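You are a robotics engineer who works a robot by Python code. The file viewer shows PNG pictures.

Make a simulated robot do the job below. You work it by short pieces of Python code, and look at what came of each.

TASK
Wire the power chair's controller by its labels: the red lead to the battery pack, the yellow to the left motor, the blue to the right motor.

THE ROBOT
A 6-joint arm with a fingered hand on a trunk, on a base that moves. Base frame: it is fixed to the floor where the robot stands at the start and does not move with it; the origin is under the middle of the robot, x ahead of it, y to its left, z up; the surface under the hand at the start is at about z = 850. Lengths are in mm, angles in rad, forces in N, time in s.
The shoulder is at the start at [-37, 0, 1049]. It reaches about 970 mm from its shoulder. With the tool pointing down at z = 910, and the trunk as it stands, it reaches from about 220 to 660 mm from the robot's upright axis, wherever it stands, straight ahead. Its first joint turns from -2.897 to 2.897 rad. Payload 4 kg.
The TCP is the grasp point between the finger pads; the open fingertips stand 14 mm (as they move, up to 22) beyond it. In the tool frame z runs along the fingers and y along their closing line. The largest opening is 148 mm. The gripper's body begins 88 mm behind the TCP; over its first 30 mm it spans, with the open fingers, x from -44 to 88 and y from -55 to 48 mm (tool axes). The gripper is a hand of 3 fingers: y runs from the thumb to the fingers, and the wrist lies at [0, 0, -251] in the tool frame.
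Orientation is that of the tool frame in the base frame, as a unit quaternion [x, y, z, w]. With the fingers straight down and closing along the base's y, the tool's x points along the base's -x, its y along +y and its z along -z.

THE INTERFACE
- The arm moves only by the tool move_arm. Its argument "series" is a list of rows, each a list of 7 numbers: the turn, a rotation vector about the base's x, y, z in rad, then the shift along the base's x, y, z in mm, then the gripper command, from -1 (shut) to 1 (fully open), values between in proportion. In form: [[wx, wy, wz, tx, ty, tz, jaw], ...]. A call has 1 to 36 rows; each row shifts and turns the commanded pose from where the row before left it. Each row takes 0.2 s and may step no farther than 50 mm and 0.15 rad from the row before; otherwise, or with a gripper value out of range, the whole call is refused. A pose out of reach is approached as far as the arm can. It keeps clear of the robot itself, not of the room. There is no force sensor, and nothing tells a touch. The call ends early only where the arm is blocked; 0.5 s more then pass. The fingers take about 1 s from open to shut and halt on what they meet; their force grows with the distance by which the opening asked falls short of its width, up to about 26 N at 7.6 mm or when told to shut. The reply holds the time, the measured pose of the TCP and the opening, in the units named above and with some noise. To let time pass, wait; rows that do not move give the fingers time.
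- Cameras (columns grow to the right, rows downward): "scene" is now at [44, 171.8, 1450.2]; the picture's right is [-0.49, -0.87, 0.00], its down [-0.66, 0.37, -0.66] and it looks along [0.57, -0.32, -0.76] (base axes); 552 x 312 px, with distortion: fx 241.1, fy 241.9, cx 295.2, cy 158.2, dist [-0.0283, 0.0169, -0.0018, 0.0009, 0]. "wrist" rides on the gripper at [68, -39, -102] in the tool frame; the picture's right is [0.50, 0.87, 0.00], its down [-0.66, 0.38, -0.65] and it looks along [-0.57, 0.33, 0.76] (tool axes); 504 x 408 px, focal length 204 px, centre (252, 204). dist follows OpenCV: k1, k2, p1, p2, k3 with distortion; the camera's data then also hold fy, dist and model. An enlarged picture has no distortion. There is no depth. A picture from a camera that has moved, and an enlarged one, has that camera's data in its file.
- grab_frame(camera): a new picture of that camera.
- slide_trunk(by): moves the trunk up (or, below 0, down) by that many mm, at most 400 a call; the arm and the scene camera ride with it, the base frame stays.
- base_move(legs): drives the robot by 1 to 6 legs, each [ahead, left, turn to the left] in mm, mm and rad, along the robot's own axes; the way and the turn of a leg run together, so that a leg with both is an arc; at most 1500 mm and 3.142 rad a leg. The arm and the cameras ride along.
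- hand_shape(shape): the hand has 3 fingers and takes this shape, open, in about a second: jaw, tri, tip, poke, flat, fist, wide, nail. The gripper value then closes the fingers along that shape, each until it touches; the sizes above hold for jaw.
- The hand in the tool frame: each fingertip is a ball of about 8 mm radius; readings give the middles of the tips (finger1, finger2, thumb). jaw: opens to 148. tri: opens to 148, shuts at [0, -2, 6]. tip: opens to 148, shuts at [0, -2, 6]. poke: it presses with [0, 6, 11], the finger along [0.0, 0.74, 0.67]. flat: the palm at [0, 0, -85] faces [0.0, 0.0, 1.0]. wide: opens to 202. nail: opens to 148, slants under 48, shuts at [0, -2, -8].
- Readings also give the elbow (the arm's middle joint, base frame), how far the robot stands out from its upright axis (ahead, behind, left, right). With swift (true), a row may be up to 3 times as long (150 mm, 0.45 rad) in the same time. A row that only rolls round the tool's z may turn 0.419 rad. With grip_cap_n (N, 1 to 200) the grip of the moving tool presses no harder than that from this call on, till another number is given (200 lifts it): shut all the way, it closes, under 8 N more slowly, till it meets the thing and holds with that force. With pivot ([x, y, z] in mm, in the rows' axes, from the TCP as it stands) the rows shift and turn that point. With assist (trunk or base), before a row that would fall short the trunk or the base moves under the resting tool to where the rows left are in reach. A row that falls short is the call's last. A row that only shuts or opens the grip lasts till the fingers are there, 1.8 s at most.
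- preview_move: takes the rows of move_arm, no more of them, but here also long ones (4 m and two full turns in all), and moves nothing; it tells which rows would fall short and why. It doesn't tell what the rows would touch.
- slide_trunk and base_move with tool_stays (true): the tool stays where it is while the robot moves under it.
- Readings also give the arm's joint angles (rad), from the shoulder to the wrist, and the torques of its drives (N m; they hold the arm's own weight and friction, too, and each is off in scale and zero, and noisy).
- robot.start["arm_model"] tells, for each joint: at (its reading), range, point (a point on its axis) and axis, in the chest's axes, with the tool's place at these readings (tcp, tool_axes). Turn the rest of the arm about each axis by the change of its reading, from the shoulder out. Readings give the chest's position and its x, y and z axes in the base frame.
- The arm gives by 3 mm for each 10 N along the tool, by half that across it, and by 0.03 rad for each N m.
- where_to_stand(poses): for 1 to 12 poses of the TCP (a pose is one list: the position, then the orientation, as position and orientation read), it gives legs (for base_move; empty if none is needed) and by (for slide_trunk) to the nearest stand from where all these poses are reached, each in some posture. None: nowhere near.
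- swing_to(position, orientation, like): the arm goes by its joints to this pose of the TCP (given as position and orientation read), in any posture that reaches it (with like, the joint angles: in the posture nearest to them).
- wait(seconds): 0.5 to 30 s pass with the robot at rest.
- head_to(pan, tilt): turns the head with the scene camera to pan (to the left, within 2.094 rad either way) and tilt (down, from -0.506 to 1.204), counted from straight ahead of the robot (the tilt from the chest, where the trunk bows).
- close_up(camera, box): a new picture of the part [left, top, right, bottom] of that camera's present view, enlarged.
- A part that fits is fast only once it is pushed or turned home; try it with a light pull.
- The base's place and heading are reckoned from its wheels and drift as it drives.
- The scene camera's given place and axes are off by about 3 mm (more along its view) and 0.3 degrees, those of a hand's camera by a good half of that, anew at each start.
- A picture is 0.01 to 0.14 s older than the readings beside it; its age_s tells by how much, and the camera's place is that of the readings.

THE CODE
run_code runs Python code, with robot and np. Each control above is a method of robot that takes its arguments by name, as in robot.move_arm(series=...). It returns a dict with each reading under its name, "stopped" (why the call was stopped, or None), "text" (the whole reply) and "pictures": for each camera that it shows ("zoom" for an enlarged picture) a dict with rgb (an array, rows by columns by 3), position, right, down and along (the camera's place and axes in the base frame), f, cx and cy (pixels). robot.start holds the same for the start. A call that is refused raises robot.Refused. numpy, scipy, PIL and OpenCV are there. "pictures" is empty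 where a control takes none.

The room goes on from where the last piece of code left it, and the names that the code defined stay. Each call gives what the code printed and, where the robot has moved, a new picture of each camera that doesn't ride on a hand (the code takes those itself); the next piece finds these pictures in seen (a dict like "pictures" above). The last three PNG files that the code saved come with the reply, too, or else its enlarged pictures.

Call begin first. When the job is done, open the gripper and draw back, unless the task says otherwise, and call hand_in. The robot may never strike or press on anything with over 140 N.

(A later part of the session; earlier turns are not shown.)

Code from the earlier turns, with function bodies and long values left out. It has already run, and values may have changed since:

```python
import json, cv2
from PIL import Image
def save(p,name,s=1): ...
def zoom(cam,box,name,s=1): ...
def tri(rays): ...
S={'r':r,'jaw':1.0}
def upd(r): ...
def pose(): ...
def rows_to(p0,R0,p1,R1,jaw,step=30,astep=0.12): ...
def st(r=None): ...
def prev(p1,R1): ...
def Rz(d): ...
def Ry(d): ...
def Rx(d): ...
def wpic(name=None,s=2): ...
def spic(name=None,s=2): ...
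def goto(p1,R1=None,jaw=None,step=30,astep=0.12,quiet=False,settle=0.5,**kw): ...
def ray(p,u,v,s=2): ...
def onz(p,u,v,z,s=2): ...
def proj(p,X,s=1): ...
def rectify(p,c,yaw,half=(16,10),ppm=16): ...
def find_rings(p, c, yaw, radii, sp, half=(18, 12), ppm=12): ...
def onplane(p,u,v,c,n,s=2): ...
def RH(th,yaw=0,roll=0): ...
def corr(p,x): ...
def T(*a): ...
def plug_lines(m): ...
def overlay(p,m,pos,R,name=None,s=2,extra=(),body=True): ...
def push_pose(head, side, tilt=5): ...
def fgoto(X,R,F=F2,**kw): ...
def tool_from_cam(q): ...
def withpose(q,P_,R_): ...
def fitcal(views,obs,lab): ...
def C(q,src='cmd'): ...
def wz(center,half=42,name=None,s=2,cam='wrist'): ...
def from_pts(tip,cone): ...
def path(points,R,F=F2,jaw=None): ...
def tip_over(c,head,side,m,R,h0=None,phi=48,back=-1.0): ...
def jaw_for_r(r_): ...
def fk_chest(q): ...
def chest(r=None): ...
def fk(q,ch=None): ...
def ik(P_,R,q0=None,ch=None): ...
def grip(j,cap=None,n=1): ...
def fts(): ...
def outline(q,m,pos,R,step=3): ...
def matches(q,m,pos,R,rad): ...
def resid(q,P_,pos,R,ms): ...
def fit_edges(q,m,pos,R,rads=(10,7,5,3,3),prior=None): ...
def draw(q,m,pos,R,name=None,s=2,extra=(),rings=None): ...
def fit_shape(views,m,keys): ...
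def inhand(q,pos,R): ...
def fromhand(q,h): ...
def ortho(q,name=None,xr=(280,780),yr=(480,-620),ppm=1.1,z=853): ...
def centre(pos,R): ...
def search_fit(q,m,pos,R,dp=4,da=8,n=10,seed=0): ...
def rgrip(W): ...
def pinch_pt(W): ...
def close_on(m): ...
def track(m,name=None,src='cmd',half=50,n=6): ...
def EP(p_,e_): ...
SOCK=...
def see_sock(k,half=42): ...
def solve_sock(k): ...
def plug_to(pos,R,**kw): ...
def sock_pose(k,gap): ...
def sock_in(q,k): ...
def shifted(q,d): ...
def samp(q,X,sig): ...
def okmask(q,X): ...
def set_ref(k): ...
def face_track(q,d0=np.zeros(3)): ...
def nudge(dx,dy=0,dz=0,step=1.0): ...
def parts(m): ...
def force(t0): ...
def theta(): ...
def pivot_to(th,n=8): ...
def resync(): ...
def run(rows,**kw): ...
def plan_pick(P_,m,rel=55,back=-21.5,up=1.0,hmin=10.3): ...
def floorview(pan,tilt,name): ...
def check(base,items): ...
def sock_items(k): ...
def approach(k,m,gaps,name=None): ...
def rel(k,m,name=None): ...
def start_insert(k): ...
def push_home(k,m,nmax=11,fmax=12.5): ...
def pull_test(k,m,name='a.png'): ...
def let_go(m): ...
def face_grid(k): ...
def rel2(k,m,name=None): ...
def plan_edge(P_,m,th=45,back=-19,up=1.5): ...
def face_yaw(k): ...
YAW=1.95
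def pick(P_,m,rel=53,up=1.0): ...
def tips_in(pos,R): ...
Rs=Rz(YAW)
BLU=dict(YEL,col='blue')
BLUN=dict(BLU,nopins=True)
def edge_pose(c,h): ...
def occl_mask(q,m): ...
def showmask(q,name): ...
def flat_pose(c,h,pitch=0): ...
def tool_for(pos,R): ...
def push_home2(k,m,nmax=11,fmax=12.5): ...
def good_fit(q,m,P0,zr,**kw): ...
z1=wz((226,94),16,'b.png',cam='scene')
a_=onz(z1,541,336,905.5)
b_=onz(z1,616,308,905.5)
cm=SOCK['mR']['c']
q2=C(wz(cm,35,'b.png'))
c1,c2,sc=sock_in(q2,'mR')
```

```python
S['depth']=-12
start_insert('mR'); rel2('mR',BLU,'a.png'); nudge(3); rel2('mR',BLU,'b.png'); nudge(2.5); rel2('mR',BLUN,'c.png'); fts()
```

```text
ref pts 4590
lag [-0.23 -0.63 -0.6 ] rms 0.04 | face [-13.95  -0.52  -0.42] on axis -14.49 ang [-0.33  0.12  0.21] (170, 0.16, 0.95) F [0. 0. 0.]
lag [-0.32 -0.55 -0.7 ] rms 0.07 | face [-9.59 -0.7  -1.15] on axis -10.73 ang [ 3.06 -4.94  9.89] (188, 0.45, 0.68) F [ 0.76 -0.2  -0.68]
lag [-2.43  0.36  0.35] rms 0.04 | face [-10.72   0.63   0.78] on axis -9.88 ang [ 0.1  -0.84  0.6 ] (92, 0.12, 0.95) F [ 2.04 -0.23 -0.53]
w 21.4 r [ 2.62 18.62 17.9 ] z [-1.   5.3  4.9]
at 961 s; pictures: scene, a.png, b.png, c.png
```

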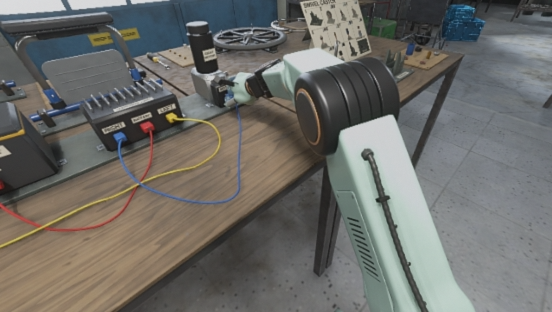

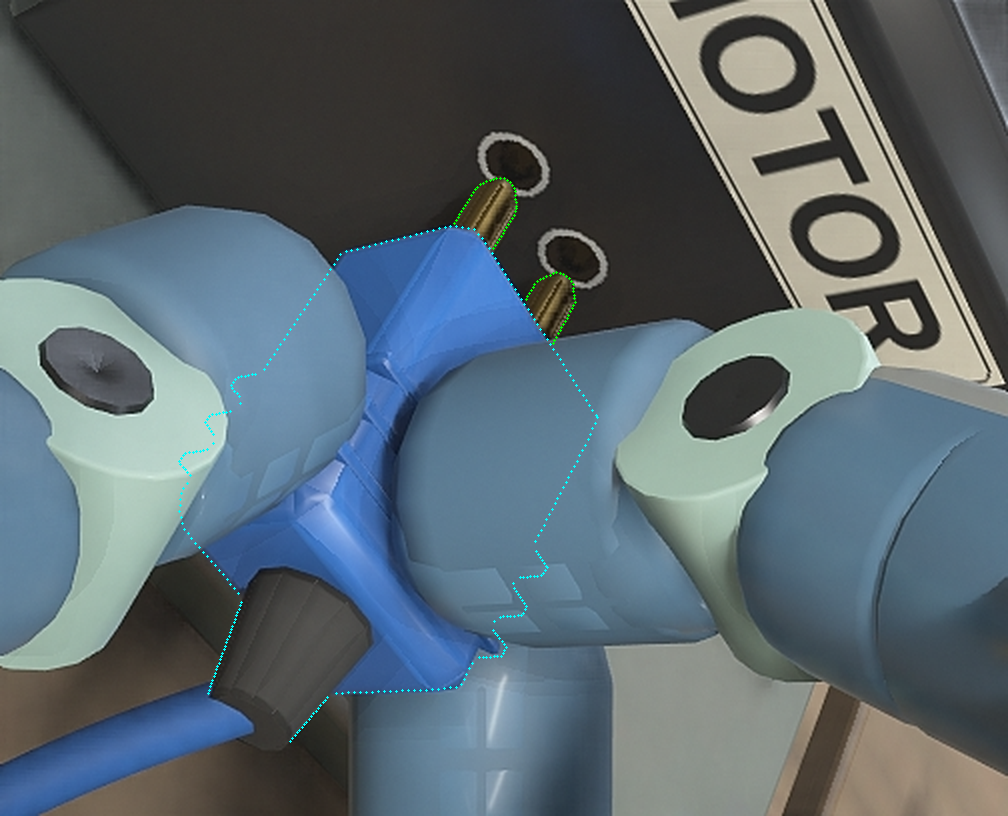

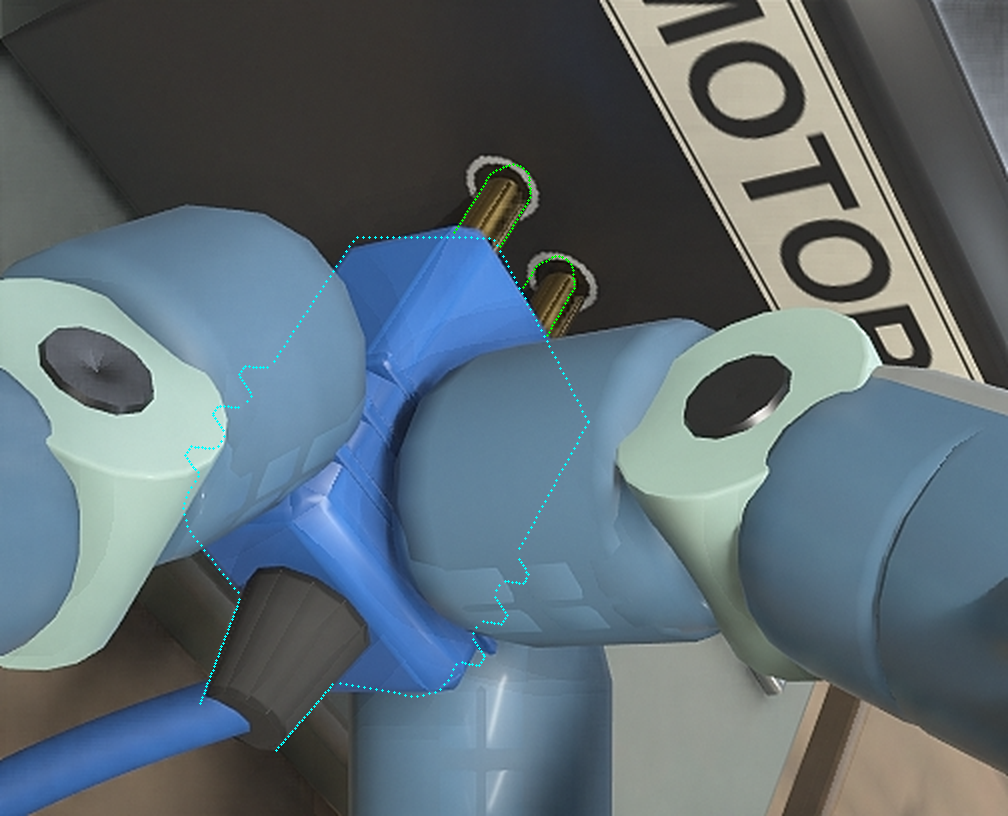

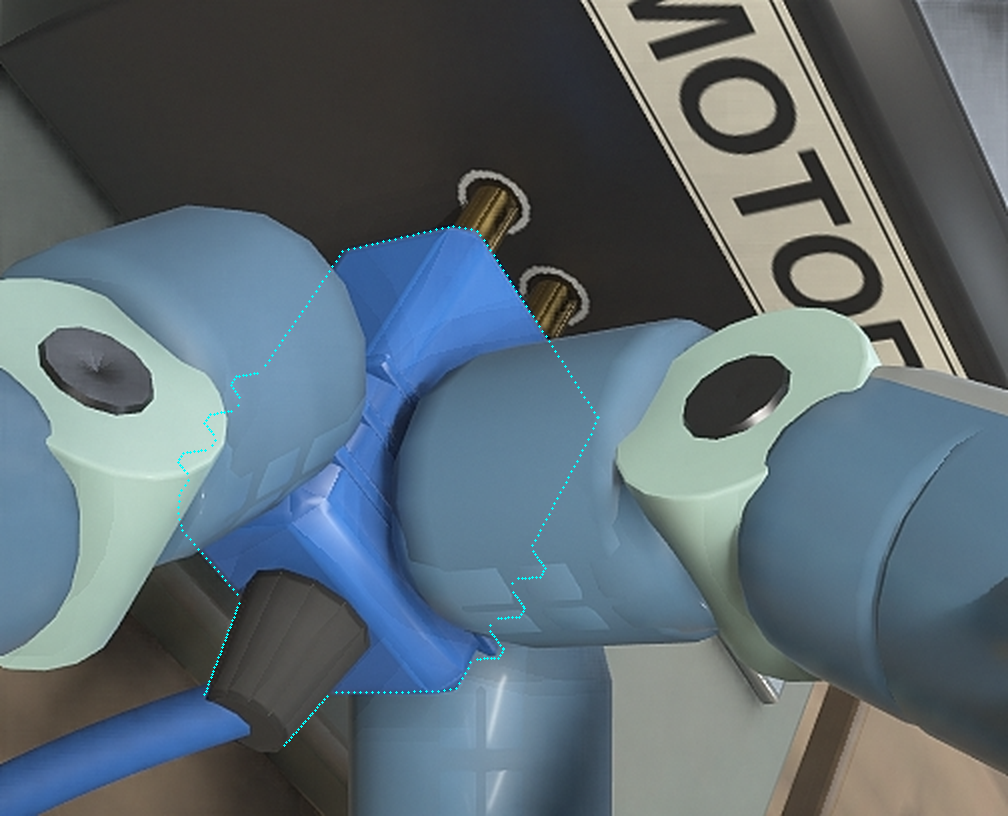

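```python
push_home2('mR',BLUN)
```

```text
lag [-2.41 -0.42  0.51] rms 0.04 | face [-9.14  0.18  0.7 ] on axis -8.58 ang [0.71 0.56 0.53] (87, 0.11, 0.94) F [ 2.9  -1.17 -0.05]
lag [-2.62 -0.03  0.74] rms 0.04 | face [-7.2  0.5  0.9] on axis -6.35 ang [0.9  0.08 0.62] (88, 0.1, 0.95) F [ 3.15 -1.31 -0.05]
lag [-3.72 -0.25  0.62] rms 0.05 | face [-6.63  0.4   0.85] on axis -5.86 ang [0.92 0.32 0.68] (91, 0.12, 0.96) F [ 5.43 -1.52 -0.23]
lag [-4.08 -0.42  0.59] rms 0.07 | face [-5.35  0.15  0.56] on axis -4.90 ang [0.39 1.3  0.81] (87, 0.12, 0.95) F [ 8.01 -0.09 -0.36]
lag [-4.86 -1.03  0.55] rms 0.13 | face [-4.4  -0.14  0.41] on axis -4.19 ang [0.71 1.51 0.62] (87, 0.09, 0.95) F [ 8.1  -0.62 -0.09]
lag [-5.75 -0.04  1.53] rms 0.15 | face [-3.38  0.84  1.36] on axis -2.07 ang [0.57 1.37 0.53] (90, 0.12, 0.96) F [ 7.78 -0.01  0.08]
lag [-5.61 -0.1   1.61] rms 0.17 | face [-1.32  0.88  1.39] on axis 0.03 ang [0.44 1.61 0.53] (87, 0.13, 0.95) F [ 7.61 -0.25  0.26]
lag [-6.63 -0.53  1.21] rms 0.19 | face [-0.65  0.54  0.92] on axis 0.22 ang [0.5  1.03 0.57] (86, 0.13, 0.95) F [12.65  0.13  0.07]
w 22.5 r [ 2.28 18.62 17.9 ] z [-1.5  5.3  4.9]
at 973 s; pictures: scene, a.png, b.png
```

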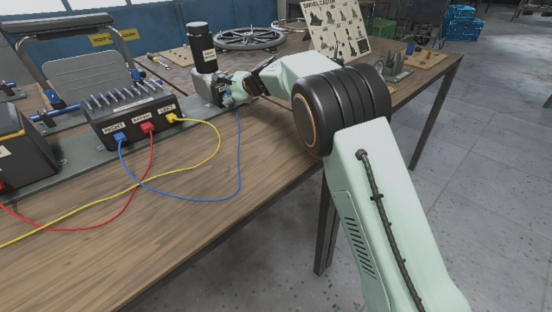

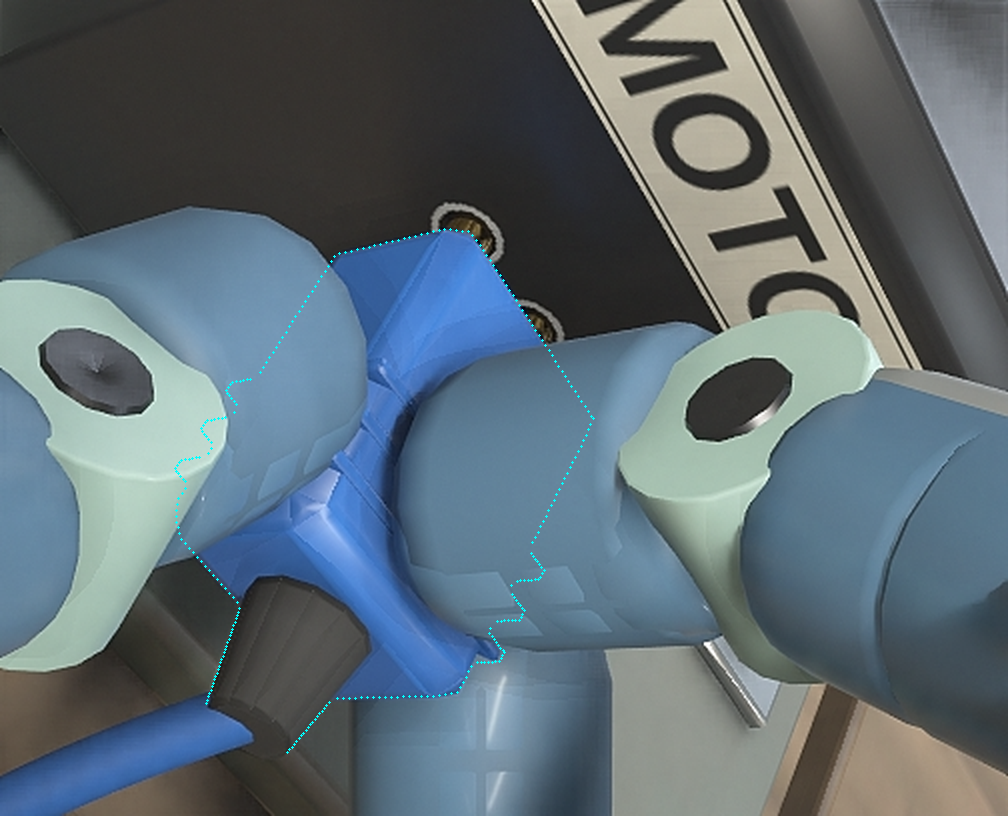

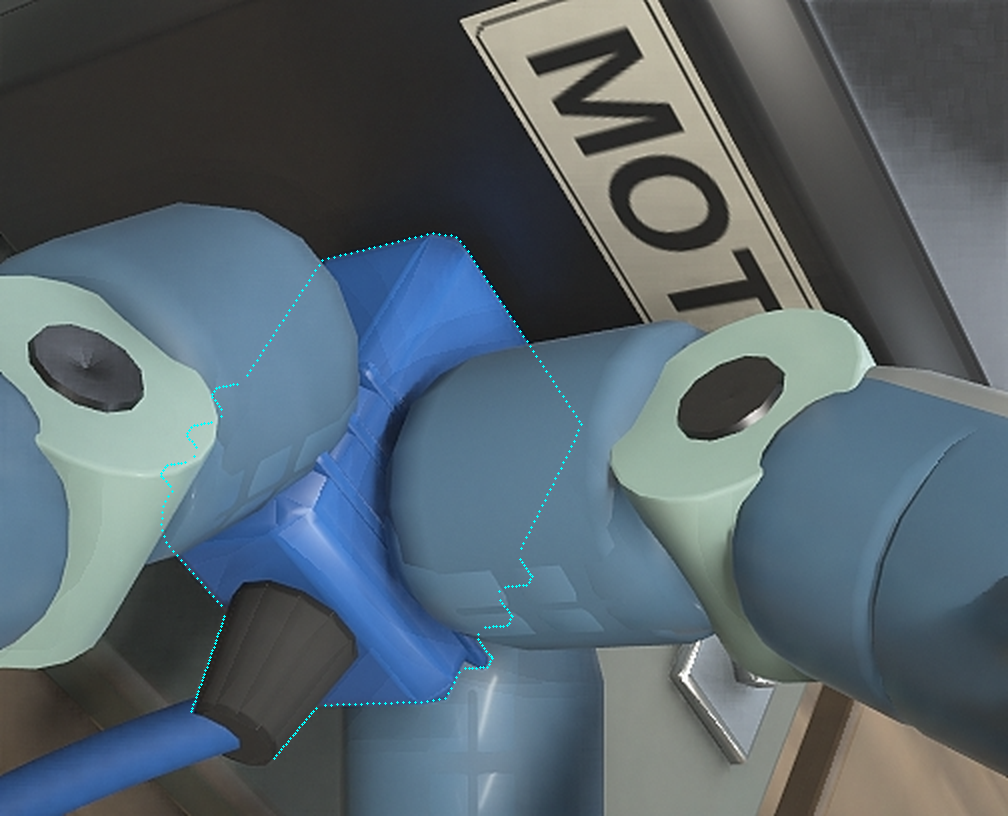

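```python
pull_test('mR',BLUN); fts()
if S['depth']>-0.6:
    let_go(BLU); goto(S['cp']+Rs.apply([-50,0,50]),step=12); spic('c.png')
```

```text
pull: lag [0.02 0.01 0.84] rms 0.15 | face [-1.1   0.84  1.18] on axis 0.11 ang [0.59 0.4  0.27] (89, 0.11, 0.96) F [-2.7  -2.09 -0.84]
press: lag [-6.07 -0.07  1.72] rms 0.23 | face [-1.28  0.97  1.38] on axis 0.10 ang [0.63 0.95 0.67] (88, 0.12, 0.94) F [ 9.61 -2.05  0.36]
rest: lag [-7.12 -0.18  1.53] rms 1.43 | face [-6.91  0.72  1.67] on axis -5.43 ang [0.57 0.66 0.36] (91, 0.11, 0.96) F [ 0.41 -2.35 -1.01]
w 21.9 r [ 2.4  17.82 17.7 ] z [-0.5  5.2  4.6]
at 990 s; pictures: scene, a.png
```

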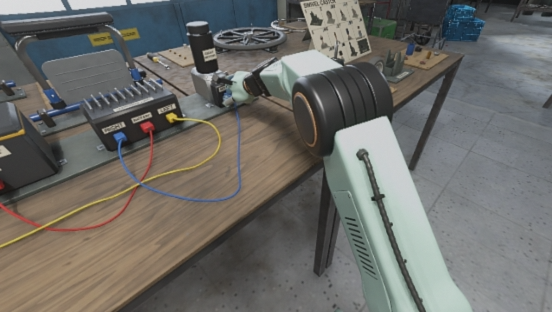

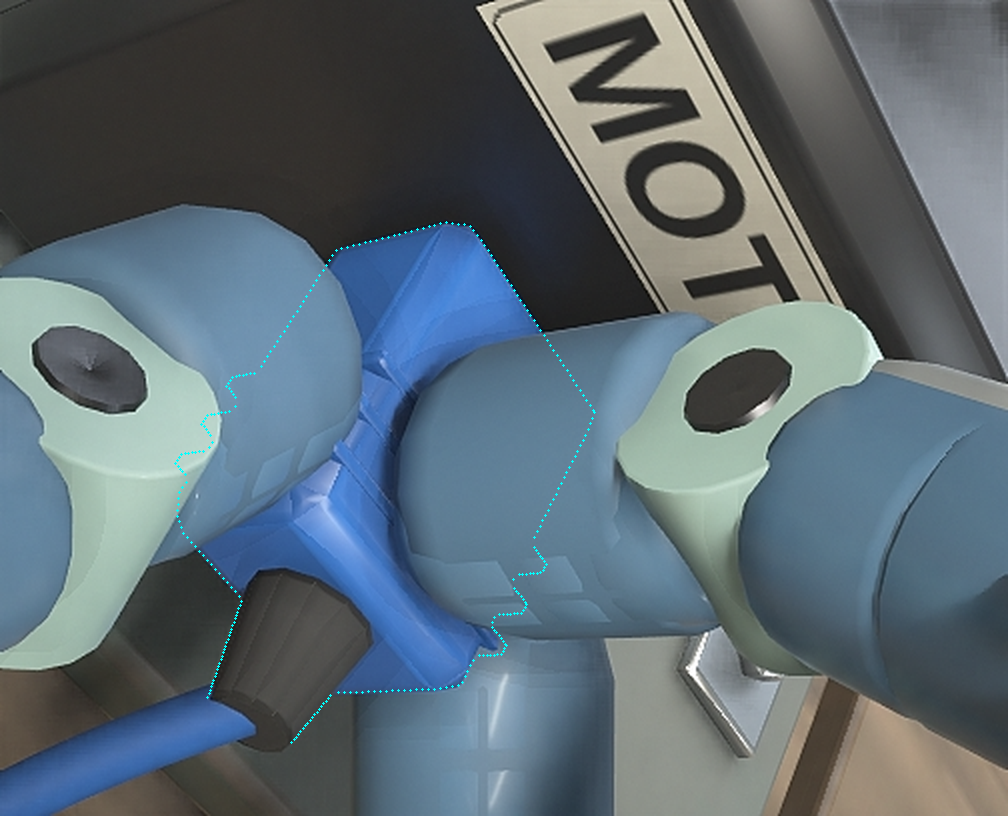

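```python
S['d']=Rs.apply([-1.5,0,1.2]); S['depth']=0; rel2('mR',BLUN,'a.png')
```

```text
lag [-1.49  0.07  1.19] rms 0.2 | face [-1.3   0.98  1.33] on axis 0.08 ang [0.57 0.68 0.42] (91, 0.1, 0.96) F [ 0.41 -2.35 -1.01]
at 990 s; pictures: a.png
```

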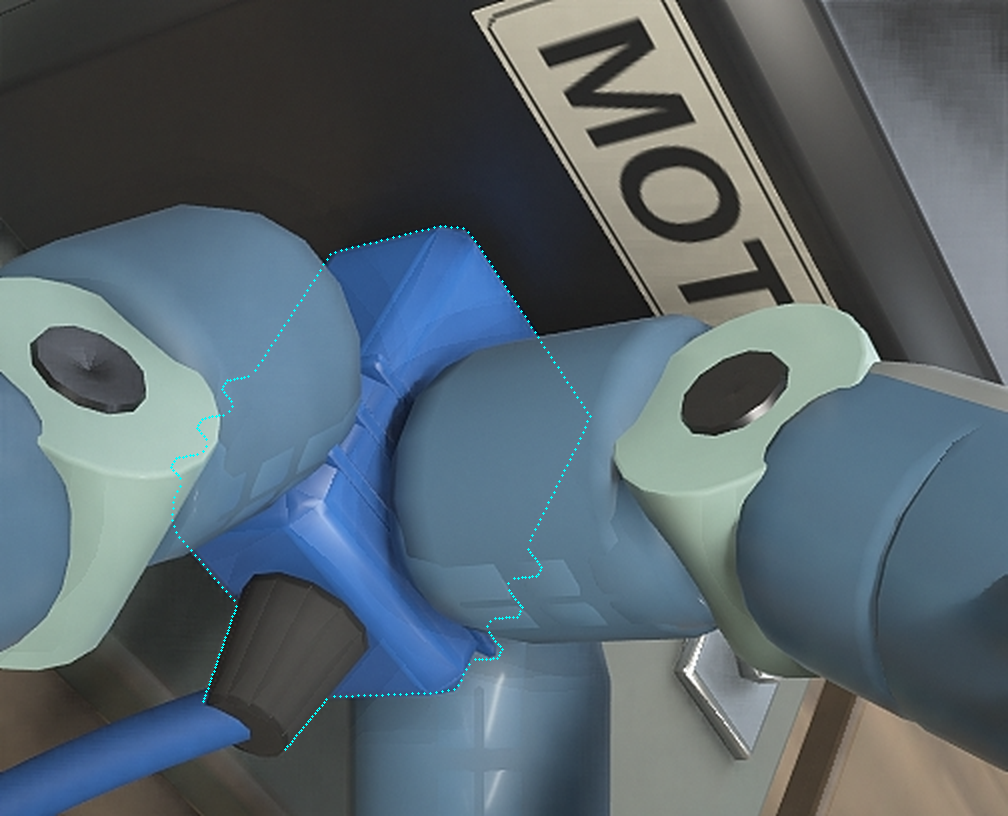

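```python
let_go(BLU); goto(S['cp']+Rs.apply([-50,0,50]),step=12)
goto(np.array([500,-470,1020.]),RH(45,0),step=20,astep=0.08,jaw=1)
spic('c.png'); wz(SOCK['mR']['c']+[-10,0,0],14,'a.png',cam='scene')
```

```text
w 30.6 r [24.76 23.44 22.6 ] z [6.6 5.9 5.5]
at [ 665.6 -469.1  953.9] err [ 0.96 -0.32  0.68] [ 0.18  0.32 -0.27] j [0.412, 0.365, 0.0, 1.309, 1.246, 0.45, -0.278] w 30.6
at [ 615.6 -471.3 1004.6] err [ 0.93 -0.82  1.38] [ 0.07  0.19 -0.04] j [0.469, 0.211, 0.0, 1.422, 1.215, 0.52, -0.25] w 30.6
at [ 501.2 -471.  1020. ] err [ 1.2 -1.   0. ] [ 0.21  0.23 -0.34] j [0.548, 0.009, 0.0, 1.496, 0.665, 0.798, 0.251] w 147.3
at 1000 s; pictures: scene, b.png, c.png, a.png
```

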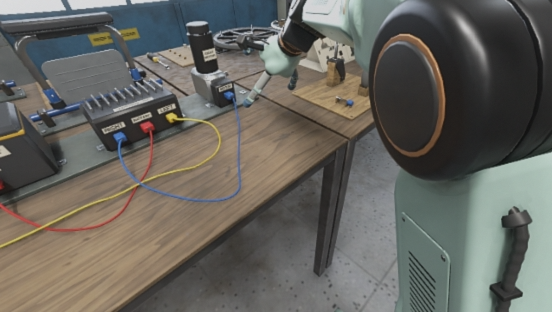

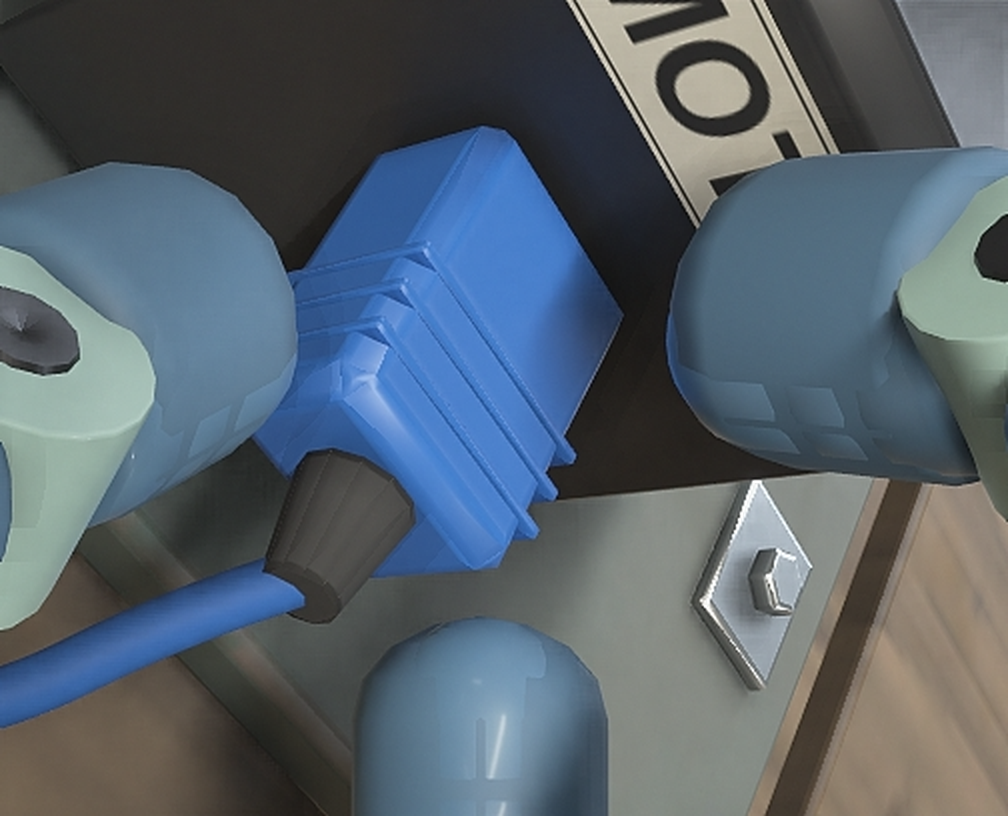

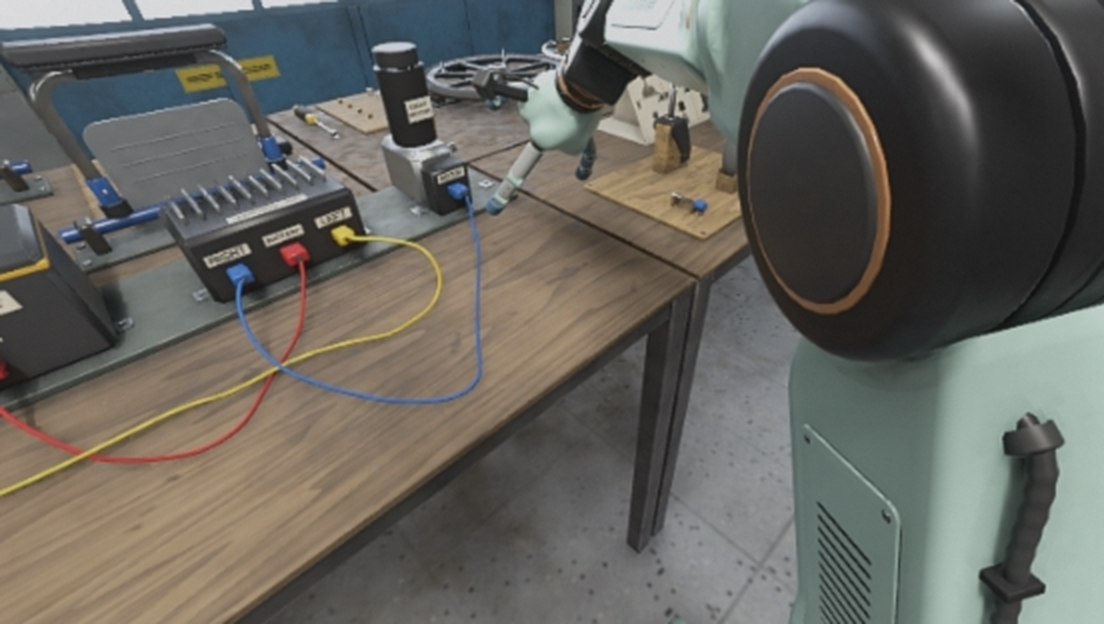

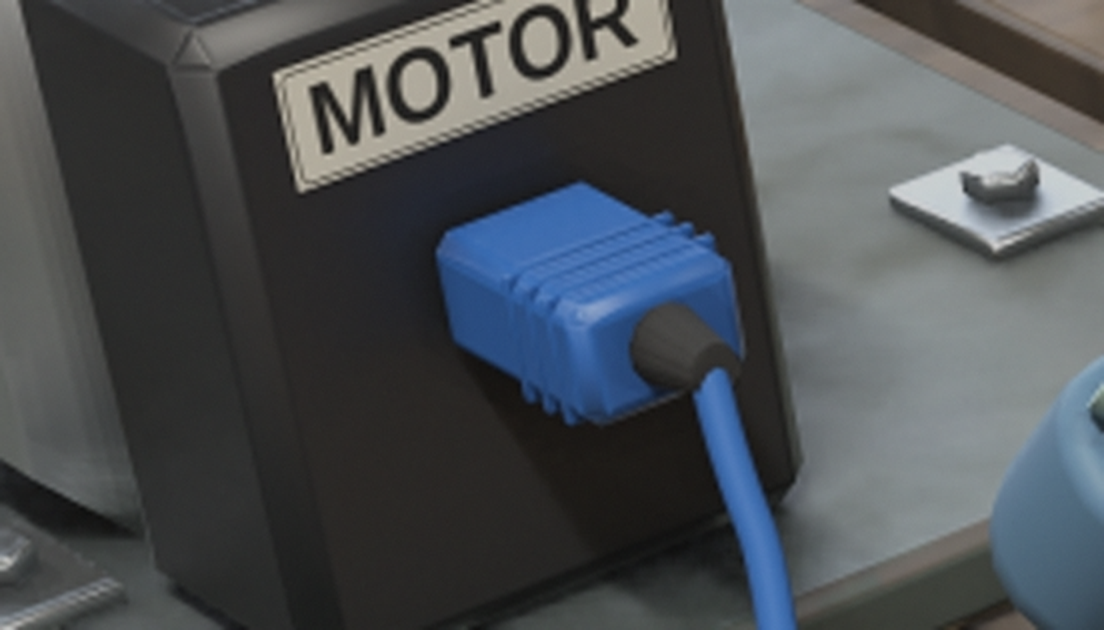

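```python
goto(np.array([400,-520,1040.]),RH(20,-10),step=25,astep=0.1)
r=upd(robot.base_move(legs=[[-10,200,0]])); print(r['stopped']); resync(); st()
shots={}
bx=np.array(S['r']['robot x, y, heading'])
for k in ['mL','batt','cR','cB','cL','mR']:
    c=SOCK[k]['c']; d=c-np.array([bx[0]+44,bx[1]+150,1400])
    upd(robot.head_to(pan=float(np.arctan2(d[1],d[0])),tilt=0.45)); upd(robot.wait(seconds=0.5))
    shots[k]=wz(c+[-10,0,8],20,None,cam='scene')
tiles=[cv2.putText(shots[k]['rgb'].copy(),k,(6,22),0,0.7,(0,255,0),2) for k in shots]
Image.fromarray(np.vstack([np.hstack(tiles[i:i+2]) for i in (0,2,4)])).save('a.png')
upd(robot.head_to(pan=-0.25,tilt=0.5)); spic('b.png')
```

```text
at [ 402.5 -520.1 1040.3] err [ 2.5 -0.1  0.3] [-0.01 -0.01 -0.35] j [0.661, 0.068, 0.0, 1.203, 0.302, 1.36, 0.592] w 147.3
None
resync [ 390.93 -319.16 1039.03]
t 1005.0 p [391.7, -318.8, 1039.6] q [0.97, 0.168, 0.163, 0.06] w 147.3 j [0.661, 0.068, 0.0, 1.203, 0.302, 1.358, 0.592] base [-99.9, -70.2, 0.006] trunk [-7.0, 310.0]
at 1017 s; pictures: scene, a.png, b.png
```

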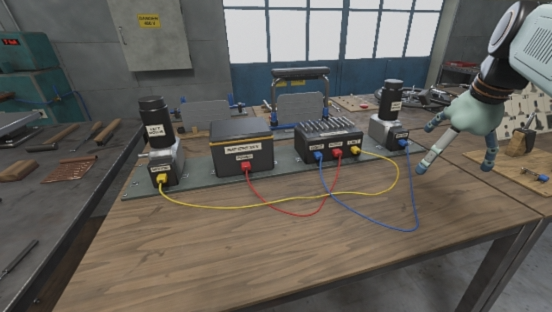

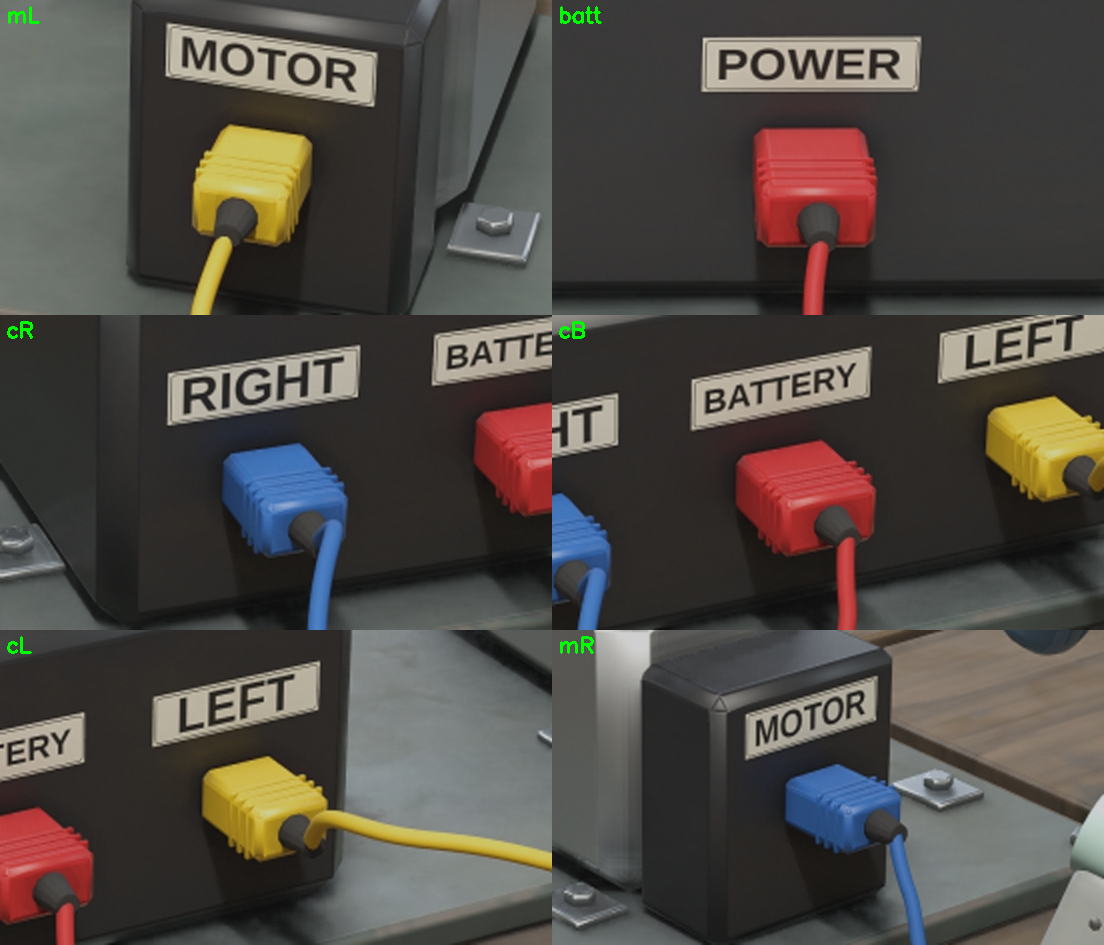

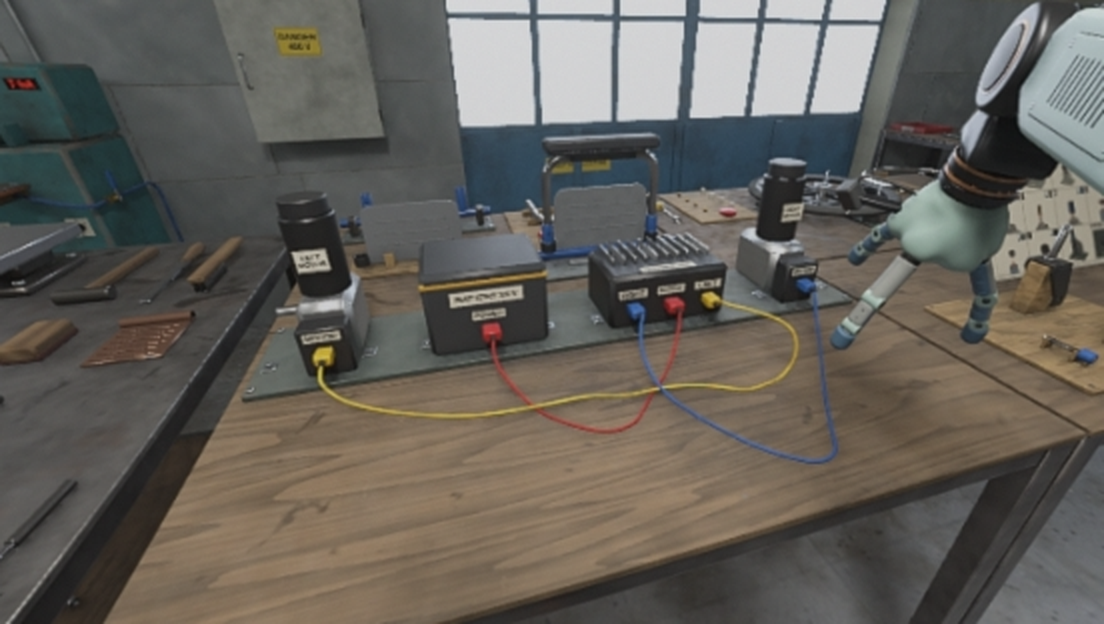

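```python
pk={'mL':[(166,78),(374,107),(229,125),(305,137)],'batt':[(150,92),(367,91),(211,128),(308,128)],'cR':[(168,109),(357,82),(228,140),(298,129)],
'cB':[(140,115),(317,81),(190,140),(270,125)],'cL':[(154,116),(318,79),(207,140),(268,126)],'mR':[(194,128),(323,90),(237,149),(286,134)]}
n=Rs.apply([1,0,0])
for k,v in pk.items():
    X=np.array([onplane(shots[k],u,w,SOCK[k]['c'],n,1) for u,w in v]); d=Rs.inv().apply(X[2:].mean(0)-X[:2].mean(0))
    print(k,'plug edge below label %.1f, sideways %.1f'%(-d[2],d[1]),'label width %.1f'%np.linalg.norm(X[0]-X[1]))
upd(robot.wait(seconds=2)); st(); fts()
```

```text
mL plug edge below label 10.3, sideways 0.1 label width 50.2
batt plug edge below label 9.7, sideways -0.6 label width 50.2
cR plug edge below label 10.8, sideways -0.3 label width 49.4
cB plug edge below label 9.8, sideways -0.5 label width 49.2
cL plug edge below label 10.4, sideways -0.5 label width 49.0
mR plug edge below label 10.7, sideways -1.1 label width 48.8
t 1018.6 p [391.5, -317.4, 1040.0] q [0.97, 0.168, 0.163, 0.06] w 147.3 j [0.661, 0.068, 0.0, 1.203, 0.302, 1.36, 0.592] base [-99.9, -69.9, 0.006] trunk [-7.0, 310.0]
w 147.3 r [81.86 81.79 82.4 ] z [5.4 6.  6.1]
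at 1019 s; pictures: scene
```

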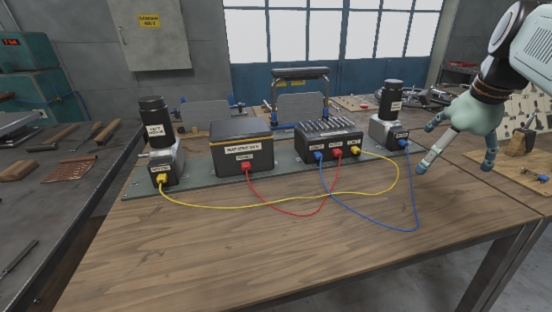

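Request:
hand_in()

```text
Handed in.
```

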